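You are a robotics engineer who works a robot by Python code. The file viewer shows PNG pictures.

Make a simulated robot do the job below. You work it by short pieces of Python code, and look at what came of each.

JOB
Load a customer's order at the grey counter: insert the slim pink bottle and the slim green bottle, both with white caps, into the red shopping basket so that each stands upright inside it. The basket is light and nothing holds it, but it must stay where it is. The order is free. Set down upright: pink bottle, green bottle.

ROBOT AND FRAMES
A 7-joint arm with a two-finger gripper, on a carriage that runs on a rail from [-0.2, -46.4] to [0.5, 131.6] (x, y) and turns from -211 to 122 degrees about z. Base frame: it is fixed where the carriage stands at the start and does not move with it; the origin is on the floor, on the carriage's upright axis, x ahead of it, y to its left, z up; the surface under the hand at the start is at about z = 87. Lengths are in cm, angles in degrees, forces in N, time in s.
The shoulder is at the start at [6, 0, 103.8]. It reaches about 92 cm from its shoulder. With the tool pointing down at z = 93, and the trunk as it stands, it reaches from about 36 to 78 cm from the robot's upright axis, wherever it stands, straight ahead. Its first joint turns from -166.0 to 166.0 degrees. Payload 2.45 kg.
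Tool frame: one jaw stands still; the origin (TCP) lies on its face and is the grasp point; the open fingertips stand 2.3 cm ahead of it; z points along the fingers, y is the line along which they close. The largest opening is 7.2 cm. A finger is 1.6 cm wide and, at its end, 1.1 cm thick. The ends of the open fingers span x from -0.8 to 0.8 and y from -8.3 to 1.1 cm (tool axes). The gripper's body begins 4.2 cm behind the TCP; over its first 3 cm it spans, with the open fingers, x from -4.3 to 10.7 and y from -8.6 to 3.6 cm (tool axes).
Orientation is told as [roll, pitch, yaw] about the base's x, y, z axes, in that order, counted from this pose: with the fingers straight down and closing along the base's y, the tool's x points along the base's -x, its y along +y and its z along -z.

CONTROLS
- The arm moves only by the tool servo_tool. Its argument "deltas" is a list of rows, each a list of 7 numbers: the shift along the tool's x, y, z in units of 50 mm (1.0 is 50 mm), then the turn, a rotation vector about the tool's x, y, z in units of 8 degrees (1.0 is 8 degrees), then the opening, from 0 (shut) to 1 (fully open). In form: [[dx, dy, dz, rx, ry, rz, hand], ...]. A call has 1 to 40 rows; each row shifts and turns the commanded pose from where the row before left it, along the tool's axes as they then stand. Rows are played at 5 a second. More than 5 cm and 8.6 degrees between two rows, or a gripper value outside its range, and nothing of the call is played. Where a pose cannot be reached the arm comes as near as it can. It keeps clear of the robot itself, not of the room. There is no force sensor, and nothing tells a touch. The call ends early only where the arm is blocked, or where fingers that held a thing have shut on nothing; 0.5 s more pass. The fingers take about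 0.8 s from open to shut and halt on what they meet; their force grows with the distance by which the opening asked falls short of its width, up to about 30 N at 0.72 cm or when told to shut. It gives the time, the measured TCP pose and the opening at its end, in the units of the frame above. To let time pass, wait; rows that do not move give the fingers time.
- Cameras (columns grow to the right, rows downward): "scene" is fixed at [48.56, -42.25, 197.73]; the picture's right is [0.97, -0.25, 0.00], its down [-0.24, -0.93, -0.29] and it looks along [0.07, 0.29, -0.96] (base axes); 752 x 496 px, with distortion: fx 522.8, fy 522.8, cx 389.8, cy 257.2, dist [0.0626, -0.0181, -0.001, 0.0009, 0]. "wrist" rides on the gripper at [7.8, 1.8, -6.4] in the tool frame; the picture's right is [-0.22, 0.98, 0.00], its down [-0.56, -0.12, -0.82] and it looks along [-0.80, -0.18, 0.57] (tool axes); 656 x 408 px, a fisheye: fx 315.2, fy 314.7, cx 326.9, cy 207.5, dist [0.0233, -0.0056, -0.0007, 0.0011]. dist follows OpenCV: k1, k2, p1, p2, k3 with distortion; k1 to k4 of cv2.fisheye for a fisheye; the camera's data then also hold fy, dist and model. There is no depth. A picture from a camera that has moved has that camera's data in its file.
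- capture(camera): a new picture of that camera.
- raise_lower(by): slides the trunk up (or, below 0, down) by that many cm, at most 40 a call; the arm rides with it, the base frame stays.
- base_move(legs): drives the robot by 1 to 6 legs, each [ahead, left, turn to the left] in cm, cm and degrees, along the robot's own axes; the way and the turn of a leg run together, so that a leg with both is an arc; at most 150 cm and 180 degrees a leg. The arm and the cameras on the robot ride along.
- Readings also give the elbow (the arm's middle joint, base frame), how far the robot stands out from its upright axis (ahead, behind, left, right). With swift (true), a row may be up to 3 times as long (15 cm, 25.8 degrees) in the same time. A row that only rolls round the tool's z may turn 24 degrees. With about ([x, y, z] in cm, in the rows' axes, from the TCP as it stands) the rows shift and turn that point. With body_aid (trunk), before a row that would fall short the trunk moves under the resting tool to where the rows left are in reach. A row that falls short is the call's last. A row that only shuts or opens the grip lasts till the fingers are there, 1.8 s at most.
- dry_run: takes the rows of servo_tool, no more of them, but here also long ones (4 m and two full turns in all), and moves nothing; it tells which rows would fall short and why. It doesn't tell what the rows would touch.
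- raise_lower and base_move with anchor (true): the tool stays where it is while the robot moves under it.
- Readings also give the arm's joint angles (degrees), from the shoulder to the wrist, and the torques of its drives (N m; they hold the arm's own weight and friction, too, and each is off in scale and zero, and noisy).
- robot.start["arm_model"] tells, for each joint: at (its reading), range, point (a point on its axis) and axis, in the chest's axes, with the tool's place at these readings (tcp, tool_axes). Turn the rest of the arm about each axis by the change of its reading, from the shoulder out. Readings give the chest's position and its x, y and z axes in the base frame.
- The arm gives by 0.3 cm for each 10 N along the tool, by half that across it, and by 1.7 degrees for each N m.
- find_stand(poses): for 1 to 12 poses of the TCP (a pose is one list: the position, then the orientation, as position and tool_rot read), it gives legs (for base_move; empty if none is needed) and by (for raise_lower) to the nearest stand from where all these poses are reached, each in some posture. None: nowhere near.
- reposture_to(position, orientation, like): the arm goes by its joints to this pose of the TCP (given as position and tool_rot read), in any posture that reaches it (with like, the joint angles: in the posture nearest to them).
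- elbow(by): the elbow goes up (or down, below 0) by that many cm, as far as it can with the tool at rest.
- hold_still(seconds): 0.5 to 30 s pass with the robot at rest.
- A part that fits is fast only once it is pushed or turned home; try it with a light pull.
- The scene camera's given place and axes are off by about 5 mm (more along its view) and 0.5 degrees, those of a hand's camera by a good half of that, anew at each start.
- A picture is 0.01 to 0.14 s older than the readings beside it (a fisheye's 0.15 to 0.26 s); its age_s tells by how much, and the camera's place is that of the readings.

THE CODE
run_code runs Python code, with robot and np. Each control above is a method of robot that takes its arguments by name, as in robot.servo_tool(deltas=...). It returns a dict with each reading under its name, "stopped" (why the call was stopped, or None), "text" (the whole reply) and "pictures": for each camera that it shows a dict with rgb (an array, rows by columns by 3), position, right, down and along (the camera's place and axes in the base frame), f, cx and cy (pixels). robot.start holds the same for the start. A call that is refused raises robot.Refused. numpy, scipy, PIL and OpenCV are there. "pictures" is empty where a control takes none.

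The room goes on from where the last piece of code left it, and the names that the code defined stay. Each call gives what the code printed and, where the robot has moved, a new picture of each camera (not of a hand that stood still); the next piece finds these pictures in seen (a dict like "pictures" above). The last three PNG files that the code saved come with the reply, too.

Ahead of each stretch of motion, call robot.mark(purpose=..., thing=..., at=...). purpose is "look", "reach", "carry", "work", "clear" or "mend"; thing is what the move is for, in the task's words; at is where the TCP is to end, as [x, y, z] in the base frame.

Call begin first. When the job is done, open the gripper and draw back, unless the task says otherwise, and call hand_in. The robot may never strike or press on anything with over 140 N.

Request:
begin()

```text
The code runs in /workdir/runs/start0.
time: 0.0
position: [42.55, -6.02, 123.51]
tool_rot: [-0.1, 0.0, 0.0]
width: 7.2
joint angles: [-5.3, 1.0, -14.9, 100.4, -28.0, 94.1, -37.9]
joint torques: [0.51, -11.27, 1.49, -9.9, -0.27, -0.1, -0.05]
elbow: [10.35, -0.58, 144.61]
trunk travel left (down, up): [-52.1, 6.9]
robot x, y, heading: [0.24, 0.16, -0.1]
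stands out: [48.9, 22.8, 152.6, 67.5]
chest position: [0.0, 0.03, 103.8]
chest axes: [[1.0, 0.0, 0.0], [0.0, 1.0, 0.0], [0.0, 0.0, 1.0]]
at 0 s; pictures: scene, wrist
```

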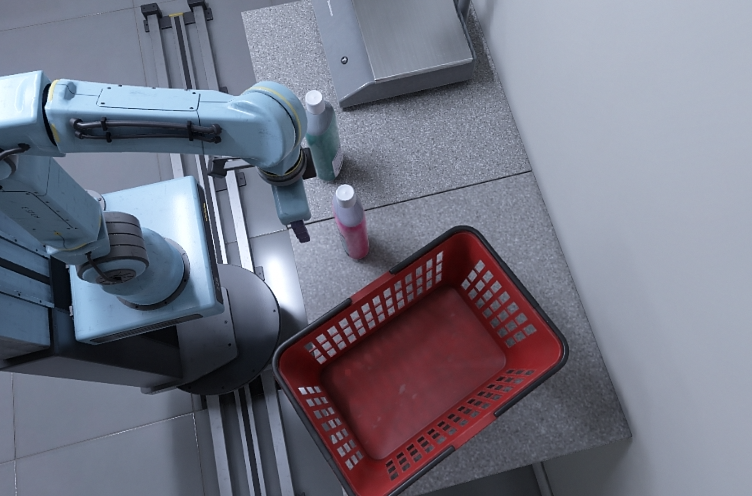

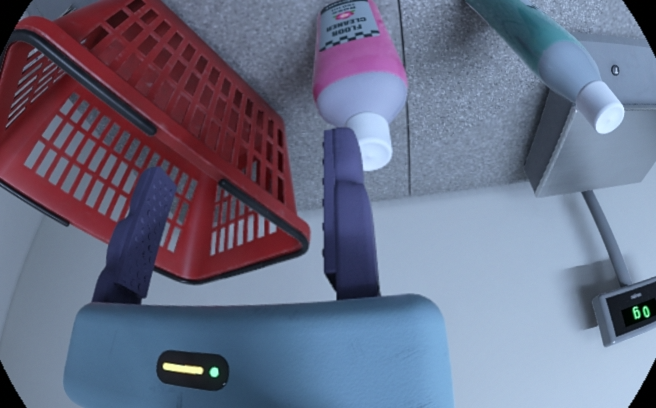

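```python
from PIL import Image
import cv2
print(robot.start.keys())
for k,v in robot.start.items():
    if k!='pictures': print(k,v)
P0=robot.start['pictures']
for k,p in P0.items():
    print(k,{a:b for a,b in p.items() if a!='rgb'})
Image.fromarray(P0['scene']['rgb']).resize((752*2,496*2),Image.LANCZOS).save('s.png')
Image.fromarray(P0['wrist']['rgb']).resize((656*2,408*2),Image.LANCZOS).save('w.png')
Image.fromarray(P0['scene']['rgb'][70:280,260:420]).resize((160*6,210*6),Image.LANCZOS).save('c.png')
```

```text
dict_keys(['stopped', 'text', 'time', 'position', 'tool_rot', 'width', 'joint angles', 'joint torques', 'elbow', 'trunk travel left (down, up)', 'robot x, y, heading', 'stands out', 'chest position', 'chest axes', 'pictures', 'arm_model'])
stopped None
text time: 0.0
position: [42.55, -6.02, 123.51]
tool_rot: [-0.1, 0.0, 0.0]
width: 7.2
joint angles: [-5.3, 1.0, -14.9, 100.4, -28.0, 94.1, -37.9]
joint torques: [0.51, -11.27, 1.49, -9.9, -0.27, -0.1, -0.05]
elbow: [10.35, -0.58, 144.61]
trunk travel left (down, up): [-52.1, 6.9]
robot x, y, heading: [0.24, 0.16, -0.1]
stands out: [48.9, 22.8, 152.6, 67.5]
chest position: [0.0, 0.03, 103.8]
chest axes: [[1.0, 0.0, 0.0], [0.0, 1.0, 0.0], [0.0, 0.0, 1.0]]
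time 0.0
position [42.55, -6.02, 123.51]
tool_rot [-0.1, 0.0, 0.0]
width 7.2
joint angles [-5.3, 1.0, -14.9, 100.4, -28.0, 94.1, -37.9]
joint torques [0.51, -11.27, 1.49, -9.9, -0.27, -0.1, -0.05]
elbow [10.35, -0.58, 144.61]
trunk travel left (down, up) [-52.1, 6.9]
robot x, y, heading [0.24, 0.16, -0.1]
stands out [48.9, 22.8, 152.6, 67.5]
chest position [0.0, 0.03, 103.8]
chest axes [[1.0, 0.0, 0.0], [0.0, 1.0, 0.0], [0.0, 0.0, 1.0]]
arm_model {'at': [-5.28, 1.04, -14.87, 100.37, -27.96, 94.06, -37.88], 'range': [[-164.0, 164.0], [-84.0, 118.0], [-147.0, 147.0], [2.0, 147.0], [-164.0, 164.0], [-164.0, 164.0], [-172.0, 172.0]], 'point': [[6.0, 0.0, -16.84], [6.0, 0.0, 0.0], [6.22, 0.02, 12.17], [10.5, -0.57, 40.51], [21.28, -2.38, 42.22], [42.58, -6.0, 37.88], [42.58, -6.0, 30.88]], 'axis': [[0.0, 0.0, -1.0], [-0.092, 0.9958, 0.0], [0.018, 0.0017, 0.9998], [0.1667, 0.986, -0.0047], [0.9665, -0.1643, -0.1971], [0.5317, 0.6835, -0.5001], [0.0, 0.0001, -1.0]], 'slides': [False, False, False, False, False, False, False], 'tcp': [42.58, -6.0, 19.72], 'tool_axes': [[-1.0, 0.0001, 0.0], [0.0001, 1.0, 0.0001], [0.0, 0.0001, -1.0]]}
scene {'position': array([ 48.56, -42.25, 197.73]), 'right': array([ 0.9681, -0.2507,  0.    ]), 'down': array([-0.2396, -0.9251, -0.2945]), 'along': array([ 0.0738,  0.2851, -0.9557]), 'f': 522.8, 'cx': 389.8, 'cy': 257.2, 'fy': 522.8, 'dist': array([ 0.0626, -0.0181, -0.001 ,  0.0009,  0.    ]), 'model': 'radial', 'age_s': 0.094}
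wrist {'position': array([ 34.73,  -4.36, 129.92]), 'right': array([2.180e-01, 9.759e-01, 6.000e-04]), 'down': array([ 0.56  , -0.1257,  0.8189]), 'along': array([ 0.7993, -0.1782, -0.5739]), 'f': 315.2, 'cx': 326.9, 'cy': 207.5, 'fy': 314.7, 'dist': array([ 0.0233, -0.0056, -0.0007,  0.0011]), 'model': 'fisheye', 'age_s': 0.228}
at 0 s; pictures: s.png, w.png, c.png
```

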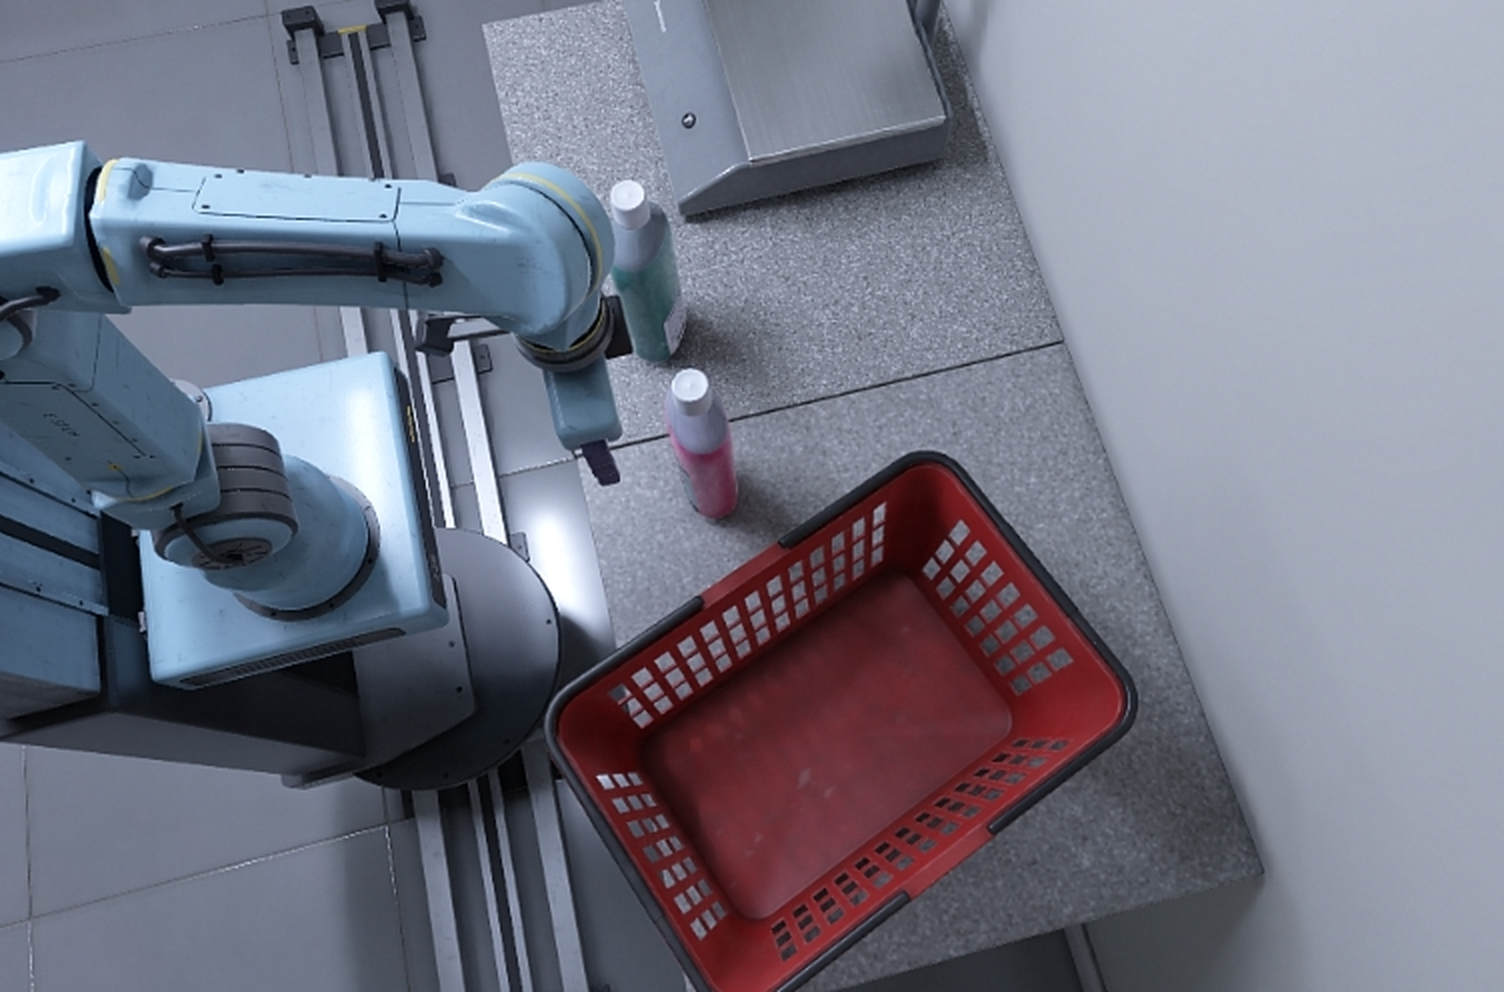

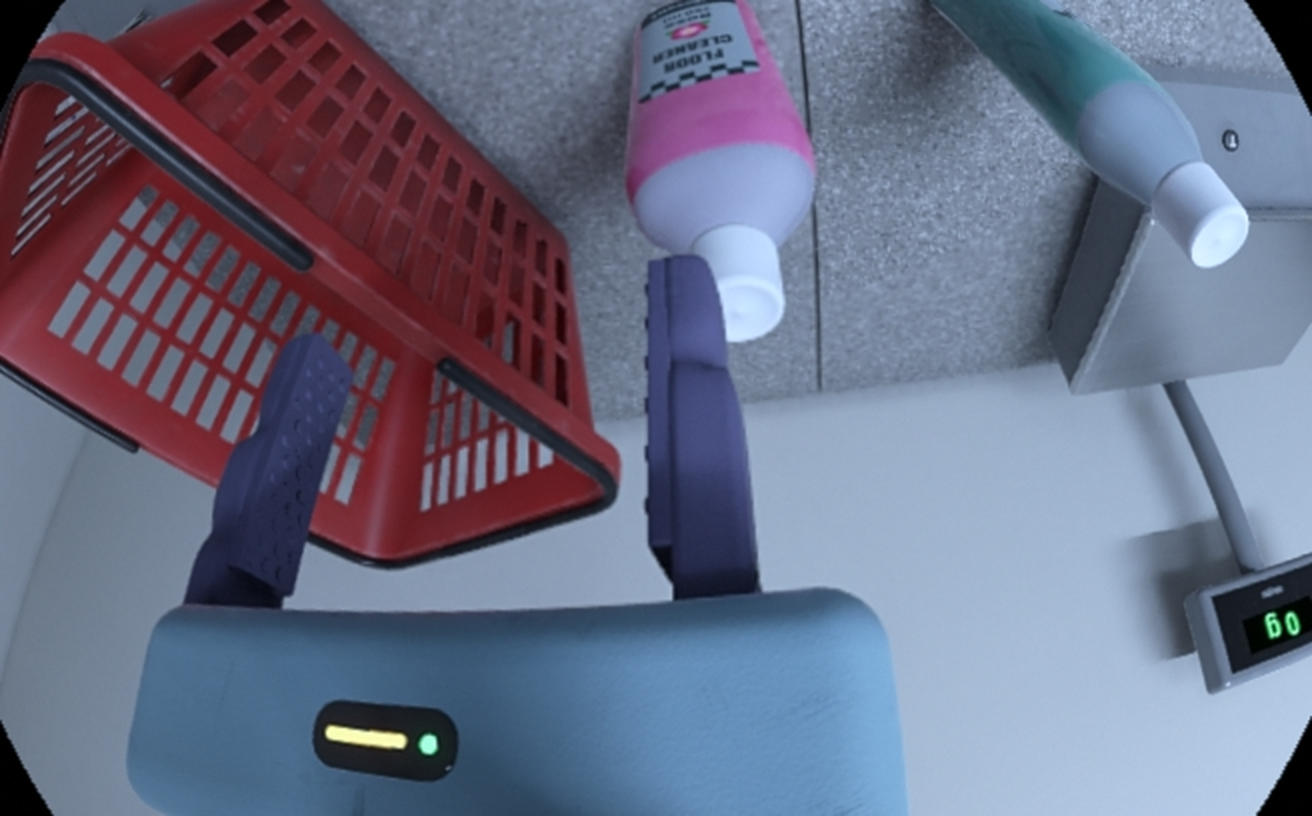

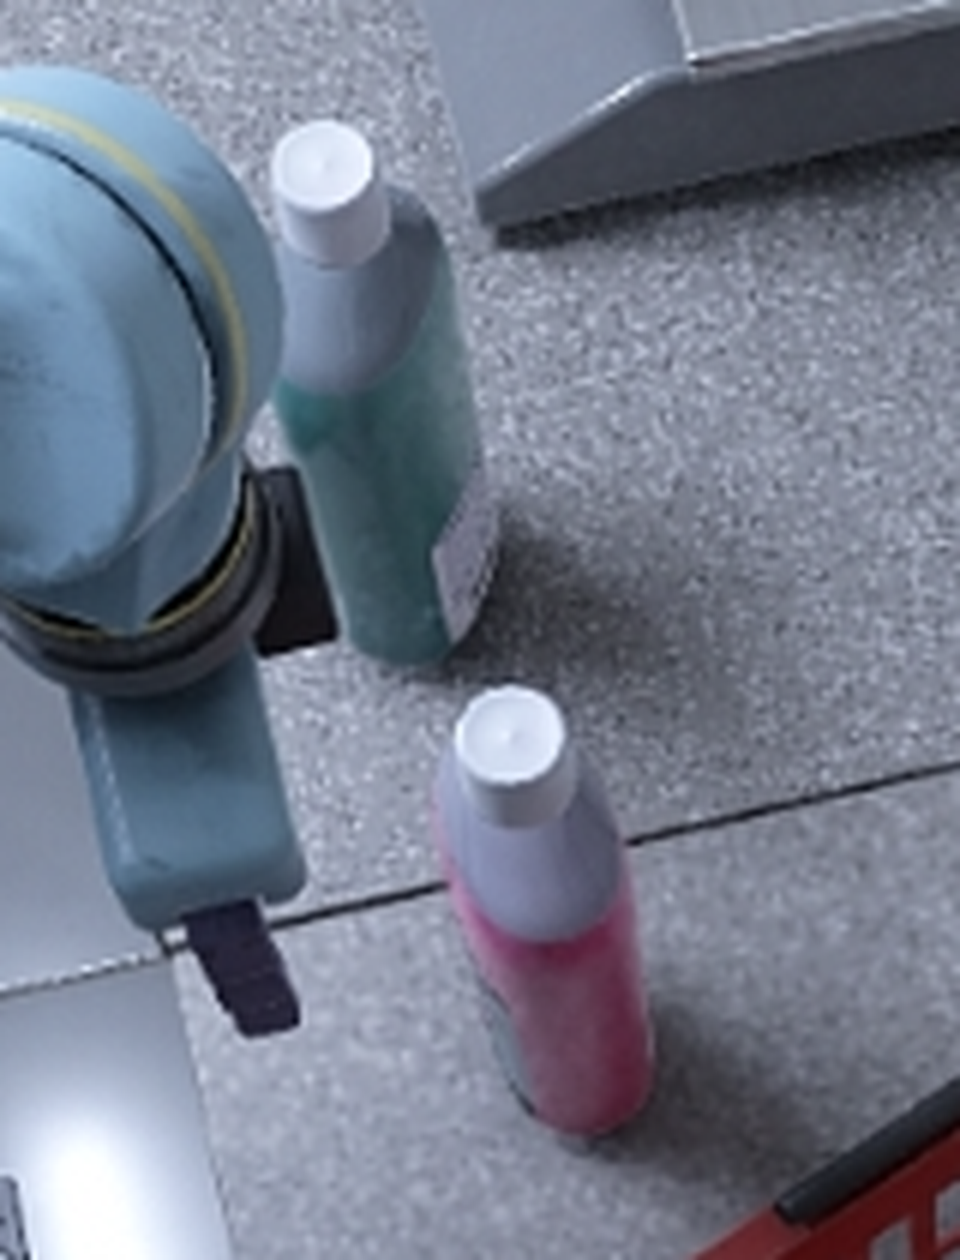

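```python
from scipy.spatial.transform import Rotation as Rot
def Kof(p): return np.array([[p['f'],0,p['cx']],[0,p['fy'],p['cy']],[0,0,1.]])
def Rof(p): return np.array([p['right'],p['down'],p['along']]).T
def ray(p,u,v):
    pt=np.array([[[u,v]]],float)
    if p['model']=='fisheye': q=cv2.fisheye.undistortPoints(pt,Kof(p),np.array(p['dist'],float))
    else: q=cv2.undistortPoints(pt,Kof(p),np.array(p['dist'],float))
    d=Rof(p)@np.array([q[0,0,0],q[0,0,1],1]); return np.array(p['position'],float),d/np.linalg.norm(d)
def proj(p,X):
    X=np.atleast_2d(np.array(X,float)); c=(X-p['position'])@Rof(p)
    if p['model']=='fisheye':
        r=np.hypot(c[:,0],c[:,1]); th=np.arctan2(r,c[:,2]); k=p['dist']
        td=th*(1+k[0]*th**2+k[1]*th**4+k[2]*th**6+k[3]*th**8)
        return np.c_[p['cx']+p['f']*td*c[:,0]/r,p['cy']+p['fy']*td*c[:,1]/r]
    q,_=cv2.projectPoints(c.reshape(-1,1,3),np.zeros(3),np.zeros(3),Kof(p),np.array(p['dist'],float)); return q[:,0]
def onz(p,u,v,z):
    o,d=ray(p,u,v); return o+d*(z-o[2])/d[2]
def tri(*obs):
    A=np.zeros((3,3));b=np.zeros(3);rs=[]
    for p,u,v in obs:
        o,d=ray(p,u,v);M=np.eye(3)-np.outer(d,d);A+=M;b+=M@o;rs.append((o,M))
    X=np.linalg.solve(A,b); return X.round(2),[round(float(np.linalg.norm(M@(X-o))),2) for o,M in rs]
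def crop(p,x0,y0,x1,y1,s,name,step=10):
    im=cv2.resize(p['rgb'][y0:y1,x0:x1],None,fx=s,fy=s,interpolation=cv2.INTER_CUBIC)
    for x in range((x0//step+1)*step,x1,step):
        X=int((x-x0+.5)*s); cv2.line(im,(X,0),(X,8),(255,255,0),1); cv2.putText(im,str(x),(X-12,20),0,.4,(255,255,0),1)
    for y in range((y0//step+1)*step,y1,step):
        Y=int((y-y0+.5)*s); cv2.line(im,(0,Y),(8,Y),(255,255,0),1); cv2.putText(im,str(y),(10,Y+4),0,.4,(255,255,0),1)
    Image.fromarray(im).save(name)
S=P0['scene'];W=P0['wrist']
print('pink',tri((S,344.7,192),(W,372,152.5)))
print('green',tri((S,313.5,97),(W,609.5,117.5)))
print('rim far corner',tri((S,466,229),(W,305,243)))
print('rim near corner',tri((S,276,358),(W,20,35)))
print('rim far right',tri((S,566,352),(W,192,281)))
print('seam wall',tri((S,531,171),(W,410,195)))
print('scale knob',tri((S,344,60),(W,615.5,70)))
for n,uv in dict(a=(319,374),b=(449,285),c=(508,364),d=(376,461),pinkbase=(358,259),greenbase=(327,180)).items(): print(n,onz(S,*uv,87))
crop(W,300,0,430,190,6,'a.png');crop(W,520,20,656,150,7,'b.png');crop(S,260,215,580,496,4,'c.png',20)
```

```text
pink (array([ 50.28,  -4.45, 114.83]), [0.25, 0.25])
green (array([ 49.34,  15.29, 114.39]), [0.42, 0.42])
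rim far corner (array([ 69.55, -14.78, 110.35]), [0.3, 0.3])
rim near corner (array([ 33.13, -28.37, 110.92]), [0.18, 0.18])
rim far right (array([ 79.13, -39.26, 110.52]), [0.05, 0.05])
seam wall (array([93.77,  2.32, 87.25]), [0.37, 0.37])
scale knob (array([58.54, 37.69, 93.38]), [0.5, 0.5])
a [ 36.60430063 -30.00667159  87.        ]
b [ 68.00347842 -18.58537688  87.        ]
c [ 75.02091005 -37.80816534  87.        ]
d [ 43.96806299 -49.09709727  87.        ]
pinkbase [50.19099176 -7.85675408 87.        ]
greenbase [47.71490186 12.53841301 87.        ]
at 0 s; pictures: a.png, b.png, c.png
```

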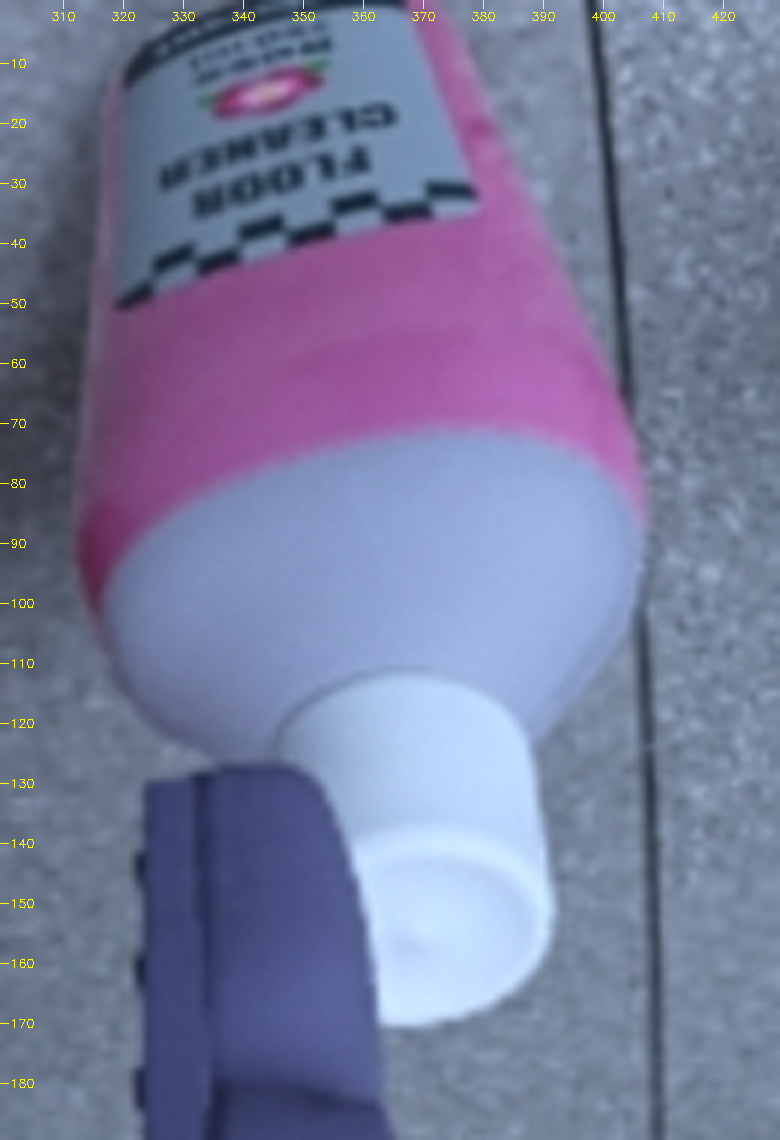

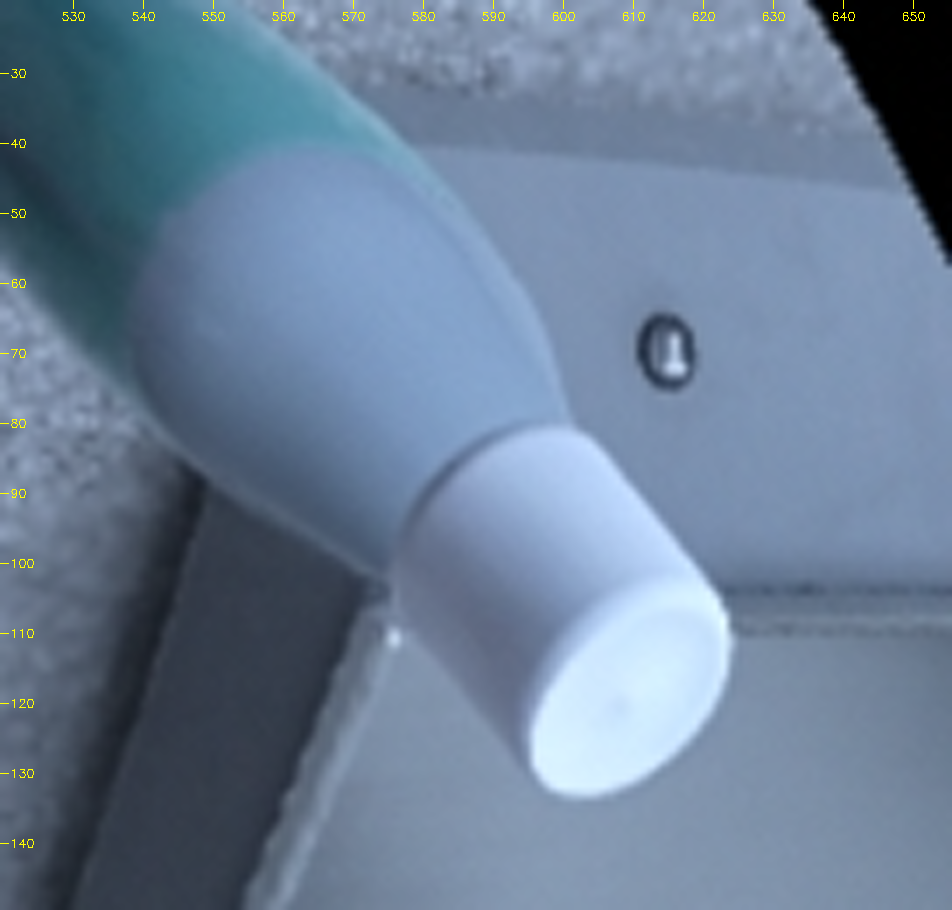

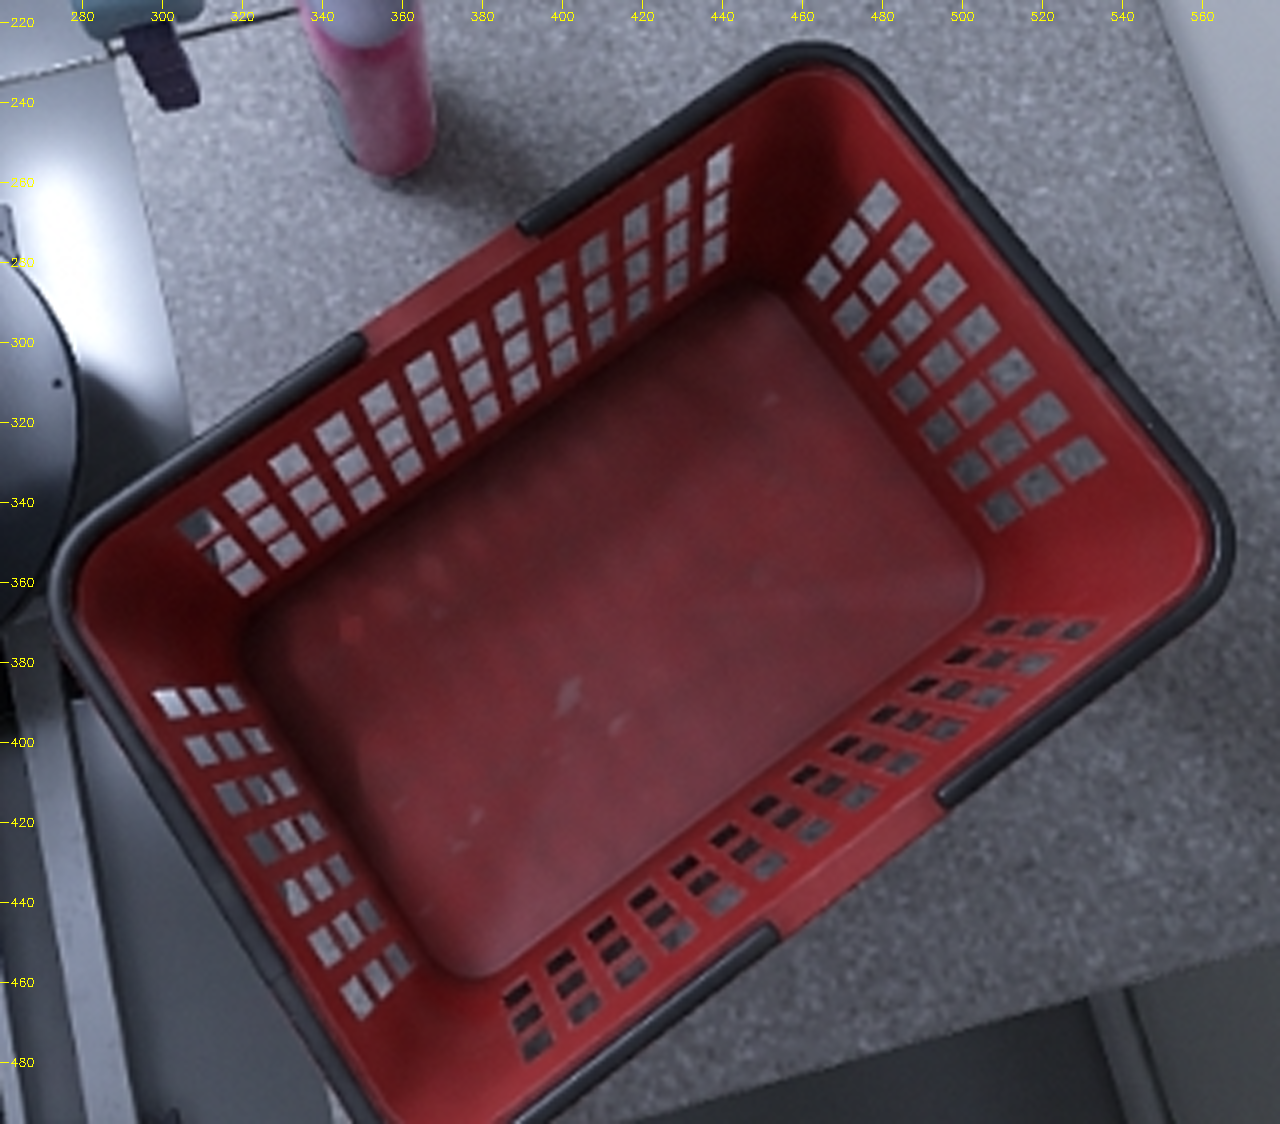

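```python
from scipy.optimize import least_squares
def circ(p,pts,z):
    Q=np.array([onz(p,u,v,z)[:2] for u,v in pts])
    s=least_squares(lambda a:np.linalg.norm(Q-a[:2],axis=1)-a[2],[*Q.mean(0),1.5]); return s.x.round(2),np.abs(s.fun).max().round(2)
def botz(p,pts,c,r):
    s=least_squares(lambda a:[np.linalg.norm(onz(p,u,v,a[0])[:2]-c)-a[1] for u,v in pts],[112,r]); return s.x.round(2),np.abs(s.fun).max().round(2)
pt=[(391.7,151),(388,161),(378,168),(366,170),(370,137.5),(382,139.5),(360,139.5)]
pb=[(346,122),(352,115.5),(366,111),(378,113),(386,119)]
gt=[(623.8,111),(616,102),(605,106),(597,116),(595,127),(602,133.5),(613,130),(621,121)]
gb=[(575.5,103),(579,92),(587,84),(597,80.3),(602,82)]
for z in (114.2,114.8):
    c,e=circ(W,pt,z);print('pink',z,c,e,botz(W,pb,c[:2],c[2]))
    c,e=circ(W,gt,z);print('green',z,c,e,botz(W,gb,c[:2],c[2]))
print('handle ends',tri((S,389.5,271.5),(W,222,183)),tri((S,350,300),(W,153,131)),tri((S,453,447),(W,68,224)))
def Rtool(rpy): return Rot.from_euler('xyz',rpy,degrees=True).as_matrix()@np.diag([-1.,1,-1])
T=np.array(robot.start['position']);R=Rtool(robot.start['tool_rot'])
for q in ([.8,0,2.3],[.8,1.1,2.3],[-.8,0,2.3],[0,0,0],[.8,-7.2,2.3],[-.8,-7.2,2.3],[.8,-8.3,2.3],[-.8,-8.3,2.3]):
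    print(q,proj(W,T+R@q).round(1),proj(S,T+R@q).round(1))
print(robot.find_stand(poses=[[50.3,-2.9,113.8,0,0,0],[49,-10,141,0,0,0],[47,-29,141,0,0,0],[57,-31,128,0,0,0],[57,-31,114,0,0,0],[49.3,16.8,113.8,0,0,0],[47,-34,138,0,0,0]])['text'])
crop(W,80,110,400,310,4,'a.png',20);crop(S,270,170,380,270,9,'b.png')
```

```text
pink 114.2 [50.88 -4.91  1.64] 0.03 (array([111.43,   1.75]), np.float64(0.07))
green 114.2 [49.58 14.99  1.64] 0.12 (array([111.31,   1.64]), np.float64(0.12))
pink 114.8 [50.26 -4.89  1.58] 0.03 (array([112.14,   1.68]), np.float64(0.07))
green 114.8 [49.02 14.25  1.58] 0.11 (array([112.02,   1.58]), np.float64(0.11))
handle ends (array([ 54.49, -18.99, 111.33]), [0.06, 0.06]) (array([ 46.79, -22.07, 111.08]), [0.06, 0.06]) (array([ 56.95, -48.67, 110.97]), [0.07, 0.07])
[0.8, 0, 2.3] [[324.1 123.1]] [[290.8 198.1]]
[0.8, 1.1, 2.3] [[354.8 118. ]] [[289.4 191.9]]
[-0.8, 0, 2.3] [[333.3 153.9]] [[300.7 195.8]]
[0, 0, 0] [[329.4 187.2]] [[293.1 190.9]]
[0.8, -7.2, 2.3] [[160.2 159. ]] [[300.  239.8]]
[-0.8, -7.2, 2.3] [[179.5 181.9]] [[310.2 237.3]]
[0.8, -8.3, 2.3] [[142.2 163.9]] [[301.5 246.3]]
[-0.8, -8.3, 2.3] [[161.7 185.6]] [[311.7 243.9]]
legs: None
by: None
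at 0 s; pictures: scene, wrist, a.png, b.png
```

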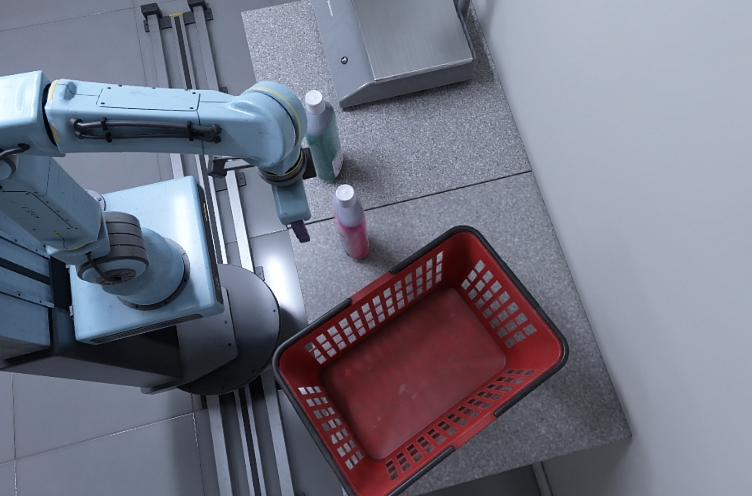

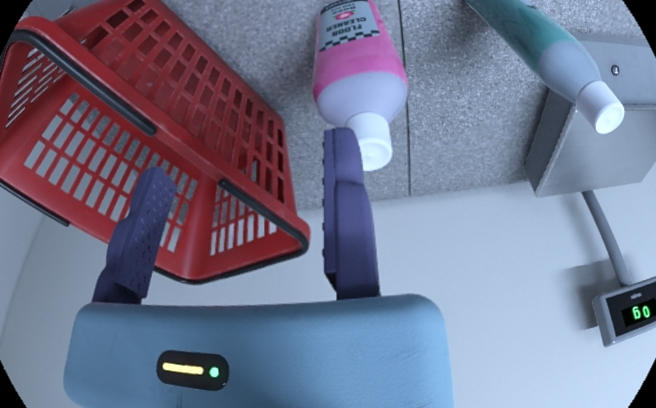

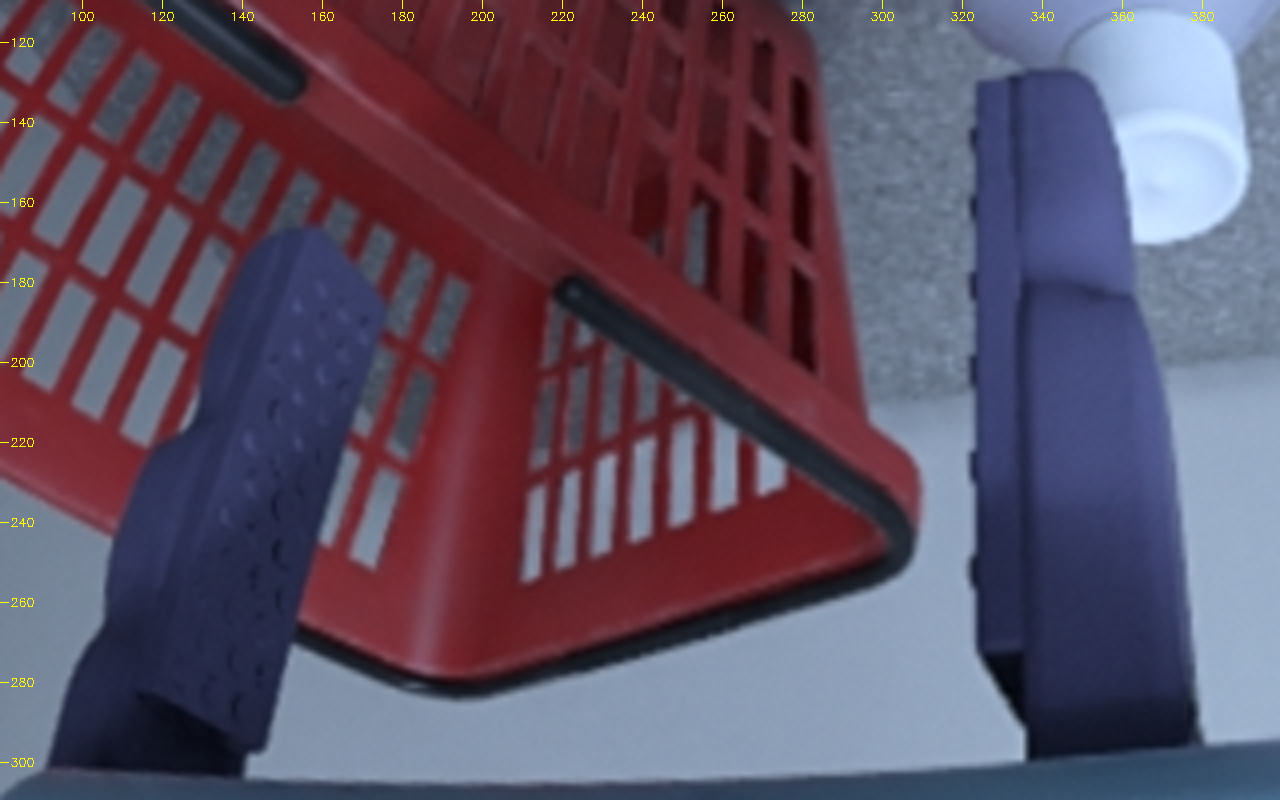

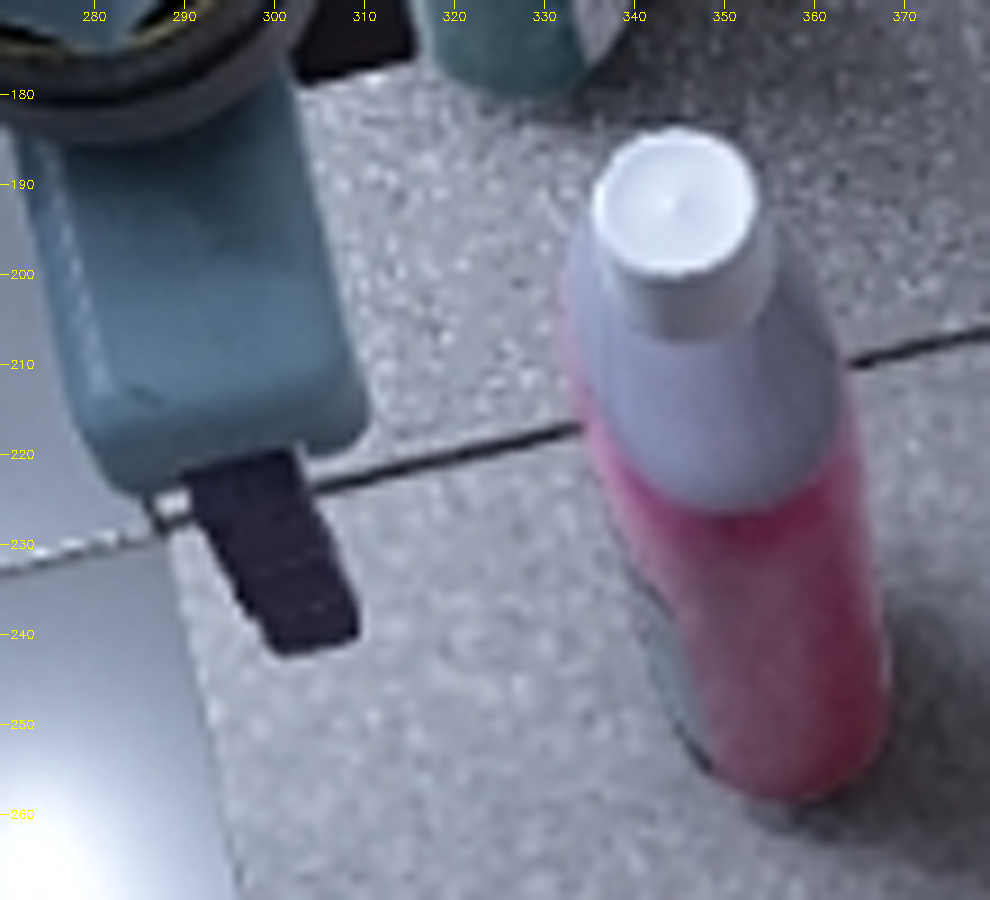

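```python
def rows_from(T0,R0,poses):
    rows=[];T=np.array(T0,float);R=R0.copy()
    for Tn,Rn,h in poses:
        d=R.T@(np.array(Tn)-T)/5; w=Rot.from_matrix(R.T@Rn).as_rotvec(degrees=True)/8
        rows.append([*map(float,d),*map(float,w),float(h)]);T=np.array(Tn,float);R=Rn
    return rows
Rd=Rtool([0,0,0])
for xy in [(50.3,-3),(45,-10),(45,-20),(46,-29),(49.3,16.8)]:
    ps=[([*xy,z],Rd,1) for z in np.arange(124,141,1.)]
    r=robot.dry_run(deltas=rows_from(T,R,ps));print(xy,r['text'],'\n')
for z in (136,139,141,143):
    print(z,robot.find_stand(poses=[[48,-10,z,0,0,0]])['text'],robot.find_stand(poses=[[48,-10,z,0,-20,0]])['text'])
```

```text
(50.3, -3) every row is in reach 

(45, -10) every row is in reach 

(45, -20) every row is in reach 

(46, -29) would fall short: row 16, 17 (row 16: joint 6 at its end (1 is at the shoulder); short by 0.9 cm and 0.0 degrees; the last pose is in reach with the trunk moved by 5.0 cm; with body_aid the robot looks for a place from which the rows are in reach) 

(49.3, 16.8) every row is in reach 

136 legs: []
by: 0.0 legs: []
by: 0.0
139 legs: []
by: 0.0 legs: []
by: 0.0
141 legs: [[-0.03, -7.9, 0.0]]
by: 0.0 legs: []
by: 0.0
143 legs: None
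by: None legs: []
by: 0.0
at 0 s; pictures: scene, wrist
```

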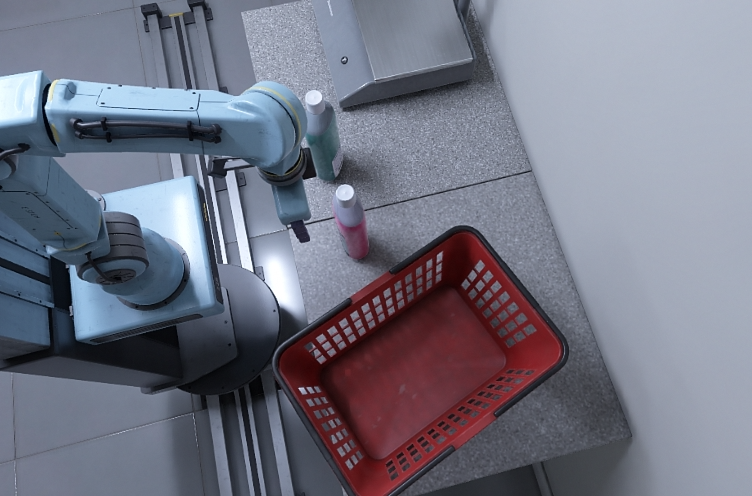

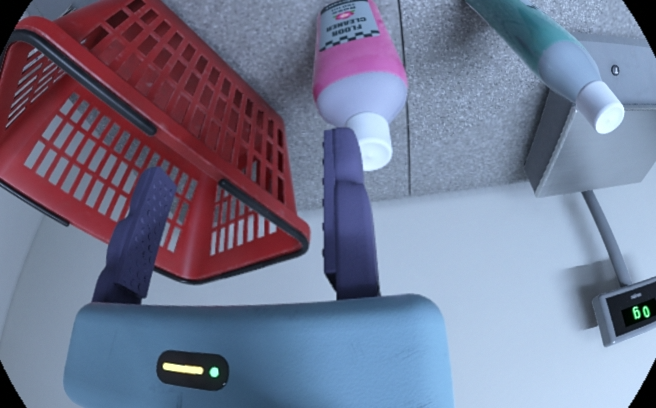

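```python
from scipy.interpolate import CubicSpline
from scipy.spatial.transform import Slerp
cmd={'T':T.copy(),'R':R.copy(),'h':1.0}
def blend(pts,rad):
    pts=[np.array(p,float) for p in pts];out=[pts[0]]
    if np.isscalar(rad): rad=[rad]*(len(pts)-2)
    for i in range(1,len(pts)-1):
        a,b,c=pts[i-1:i+2];la=np.linalg.norm(a-b);lc=np.linalg.norm(c-b)
        p=b+(a-b)/la*min(rad[i-1],la*(.5 if i>1 else .9));q=b+(c-b)/lc*min(rad[i-1],lc*(.5 if i<len(pts)-2 else .9))
        for t in np.linspace(0,1,15): out.append((1-t)**2*p+2*t*(1-t)*b+t*t*q)
    out.append(pts[-1]);return np.array(out)
def plan(way,R1=None,h1=None,v=14,rad=5,ramp=3,n=None,rot_span=(0,1)):
    C=blend([cmd['T'],*way],rad);s=np.r_[0,np.cumsum(np.linalg.norm(np.diff(C,axis=0),axis=1))]
    if n is None: n=max(3,int(np.ceil(s[-1]/(v*.2)))+ramp)
    w=np.array([min(1,(i+1)/(ramp+1),(n-i)/(ramp+1)) for i in range(n)]);u=np.cumsum(w)/w.sum()
    R1=cmd['R'] if R1 is None else R1;h1=cmd['h'] if h1 is None else h1
    sl=Slerp([0,1],Rot.from_matrix([cmd['R'],R1]))
    return [(np.array([np.interp(x*s[-1],s,C[:,k]) for k in range(3)]),sl(np.clip((x-rot_span[0])/(rot_span[1]-rot_span[0]),0,1)).as_matrix(),h1) for x in u]
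def dry(ps): return robot.dry_run(deltas=rows_from(cmd['T'],cmd['R'],ps))['text']
def go(ps):
    r=robot.servo_tool(deltas=rows_from(cmd['T'],cmd['R'],ps))
    cmd.update(T=ps[-1][0].copy(),R=ps[-1][1].copy(),h=ps[-1][2])
    print('aim',cmd['T'].round(2),'stopped',r['stopped']);print(r['text']);return r
robot.mark(purpose='reach',thing='slim pink bottle',at=[50.3,-2.7,118.5])
ps=plan([[49.6,-3.0,121.5],[50.3,-2.7,118.5]],Rd,0.8,v=12,rad=4)
print(dry(ps));r=go(ps)
```

```text
every row is in reach
aim [ 50.3  -2.7 118.5] stopped None
time: 2.1
position: [50.31, -2.57, 118.48]
tool_rot: [-0.1, 0.0, 0.0]
width: 5.77
joint angles: [-7.1, 12.5, -12.7, 95.2, -22.3, 86.4, -31.4]
joint torques: [0.75, -16.3, 1.15, -9.74, -0.17, -0.15, 0.0]
elbow: [18.28, 0.78, 142.36]
joints allow a turn about the tool's z of: [310.0, -150.0]
trunk travel left (down, up): [-52.1, 6.9]
robot x, y, heading: [0.24, 0.16, -0.1]
stands out: [56.5, 22.8, 152.6, 67.5]
chest position: [0.0, 0.03, 103.8]
chest axes: [[1.0, 0.0, 0.0], [0.0, 1.0, 0.0], [0.0, 0.0, 1.0]]
at 2 s; pictures: scene, wrist
```

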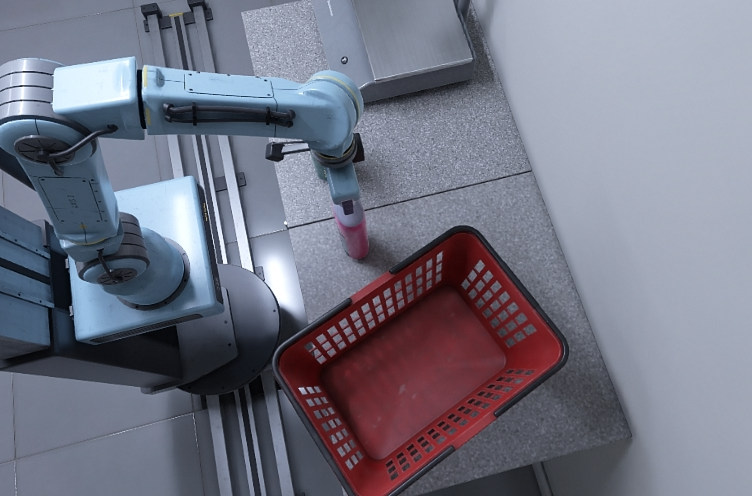

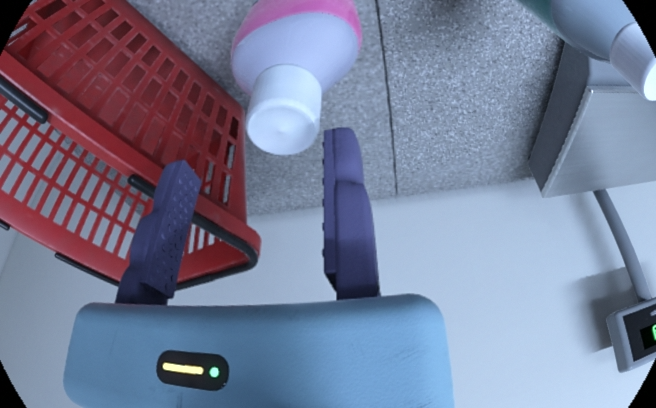

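```python
W1=seen['wrist'];S1=seen['scene'];print(W1['position'])
crop(W1,225,45,365,175,8,'a.png')
```

```text
[ 42.52  -0.86 124.93]
at 2 s; pictures: a.png
```

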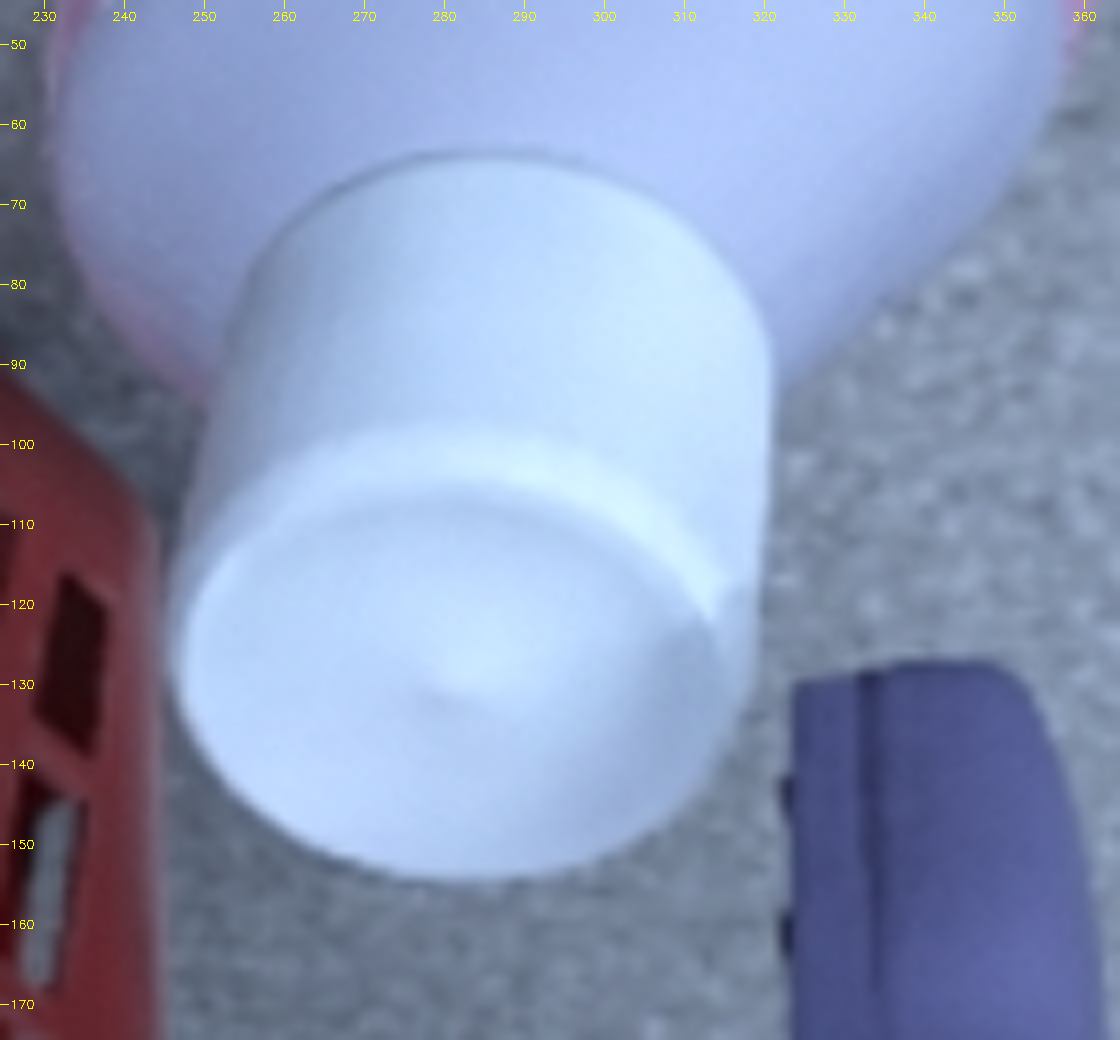

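```python
pt1=[(245.7,126),(249,138),(261,149),(282,154.5),(301,151),(314,139),(318.5,126),(312,111),(298,101),(282,98.5),(265,101.5),(251,112)]
pb1=[(254,82),(261,72),(272,65.5),(286,63.5),(300,66),(311,73),(319,84)]
for z in (114,114.3,114.6,114.9,115.2):
    c,e=circ(W1,pt1,z);print(z,circ(W,pt,z),c,e,botz(W1,pb1,c[:2],c[2]),onz(S,344.7,192,z).round(2))
print(tri((W,369.5,155),(W1,282,129.5)))
print('seam wall',tri((W,410,195),(W1,397,195)))
print('handle ends',tri((W,222,183),(W1,134,180)),tri((W,153,131),(W1,42,116)))
```

```text
114 (array([51.09, -4.92,  1.66]), np.float64(0.03)) [51.2  -4.9   1.68] 0.08 (array([111.2 ,   1.81]), np.float64(0.06)) [ 50.4   -3.81 114.  ]
114.3 (array([50.78, -4.91,  1.63]), np.float64(0.03)) [50.96 -4.79  1.63] 0.08 (array([111.58,   1.76]), np.float64(0.06)) [ 50.4   -3.95 114.3 ]
114.6 (array([50.47, -4.9 ,  1.6 ]), np.float64(0.03)) [50.72 -4.68  1.59] 0.08 (array([111.95,   1.71]), np.float64(0.05)) [ 50.39  -4.09 114.6 ]
114.9 (array([50.16, -4.89,  1.57]), np.float64(0.03)) [50.49 -4.57  1.54] 0.07 (array([112.32,   1.66]), np.float64(0.05)) [ 50.38  -4.23 114.9 ]
115.2 (array([49.85, -4.88,  1.54]), np.float64(0.02)) [50.25 -4.46  1.49] 0.07 (array([112.7 ,   1.61]), np.float64(0.05)) [ 50.38  -4.37 115.2 ]
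(array([ 51.25,  -4.9 , 113.95]), [0.04, 0.04])
seam wall (array([95.51,  2.17, 85.88]), [0.1, 0.1])
handle ends (array([ 56.01, -20.18, 109.93]), [0.06, 0.06]) (array([ 47.  , -22.49, 110.67]), [0.0, 0.0])
at 2 s; pictures: none, as the robot has not moved
```

```python
robot.mark(purpose='reach',thing='slim pink bottle',at=[50.8,-2.95,114.0])
r=go(plan([[50.8,-2.85,116.6],[50.8,-2.95,114.0]],v=7,rad=1.5,ramp=2))
W2=robot.capture(camera='wrist')['pictures']['wrist'];crop(W2,140,60,420,320,4,'a.png',20)
```

```text
aim [ 50.8   -2.95 114.  ] stopped None
time: 3.6
position: [50.81, -2.81, 114.01]
tool_rot: [-0.1, 0.0, 0.0]
width: 5.77
joint angles: [-6.5, 14.8, -12.6, 100.1, -18.3, 77.4, -28.9]
joint torques: [0.56, -16.29, 1.02, -9.92, -0.17, -0.12, 0.02]
elbow: [20.14, 0.72, 142.21]
joints allow a turn about the tool's z of: [310.0, -150.0]
trunk travel left (down, up): [-52.1, 6.9]
robot x, y, heading: [0.24, 0.16, -0.1]
stands out: [56.9, 22.8, 152.6, 67.5]
chest position: [-0.01, 0.03, 103.8]
chest axes: [[1.0, 0.0, 0.0001], [0.0, 1.0, 0.0], [-0.0001, 0.0, 1.0]]
at 4 s; pictures: scene, wrist, a.png
```

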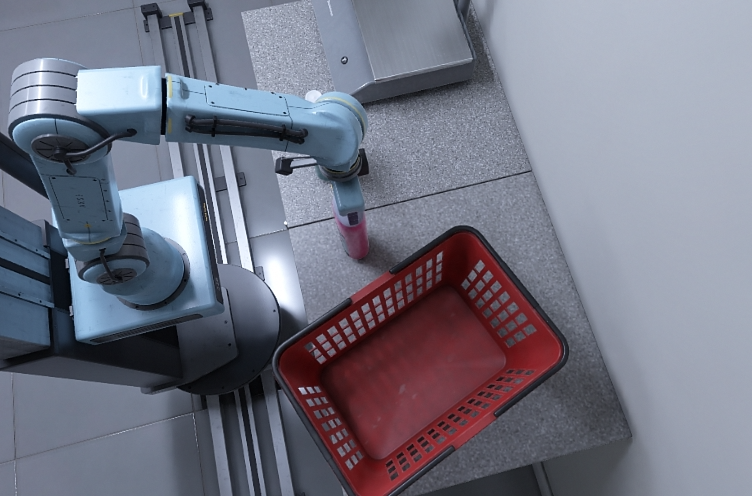

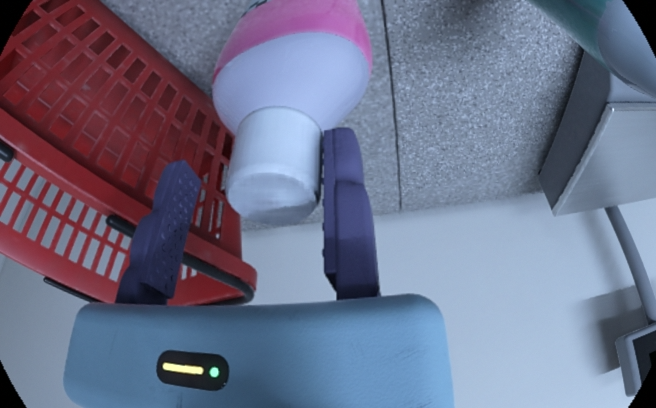

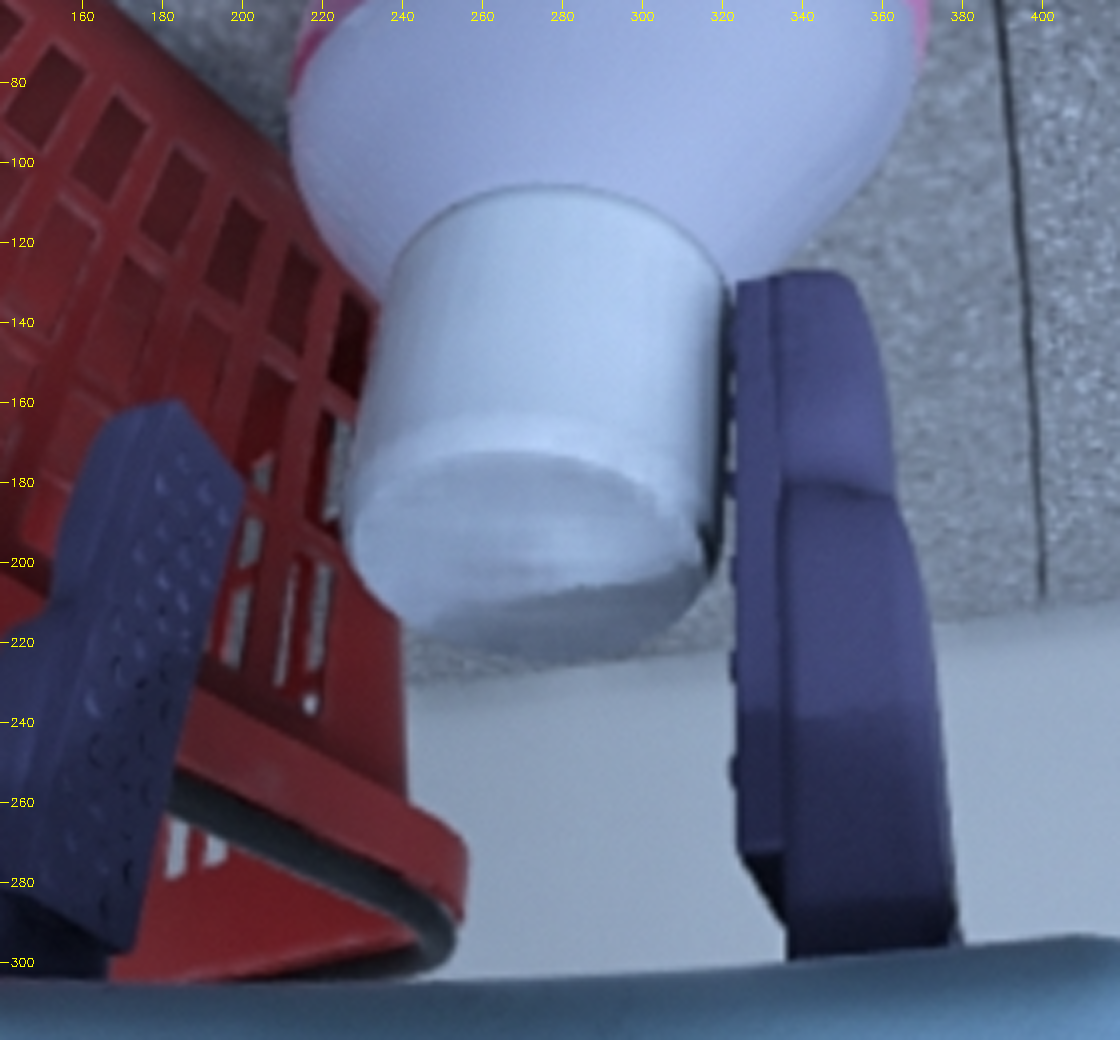

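```python
X,e=tri((W,369.5,155),(W1,282,129.5),(W2,273,199));print(X,e)
pb2=[(238,127),(247,114),(260,107.5),(277,105.5),(295,108.5),(310,117),(319,128)]
print(botz(W2,pb2,X[:2],1.7))
assert abs(X[0]-50.95)<0.5
robot.mark(purpose='reach',thing='slim pink bottle',at=[50.8,-2.95,114.0])
r=go([(cmd['T'],cmd['R'],0.0)])
```

```text
[ 51.41  -4.93 113.73] [0.05, 0.08, 0.06]
(array([110.63,   1.9 ]), np.float64(0.11))
aim [ 50.8   -2.95 114.  ] stopped None
time: 4.5
position: [50.86, -2.94, 114.0]
tool_rot: [-0.2, 0.0, 0.0]
width: 3.36
joint angles: [-6.5, 14.8, -12.6, 100.1, -18.4, 77.3, -28.9]
joint torques: [0.08, -16.38, 1.63, -9.83, -0.08, -0.01, -0.01]
elbow: [20.14, 0.72, 142.21]
joints allow a turn about the tool's z of: [310.0, -150.0]
trunk travel left (down, up): [-52.1, 6.9]
robot x, y, heading: [0.24, 0.16, -0.1]
stands out: [56.9, 22.8, 152.6, 67.5]
chest position: [0.0, 0.02, 103.79]
chest axes: [[1.0, 0.0, 0.0], [0.0, 1.0, 0.0001], [0.0, -0.0001, 1.0]]
at 4 s; pictures: scene, wrist
```

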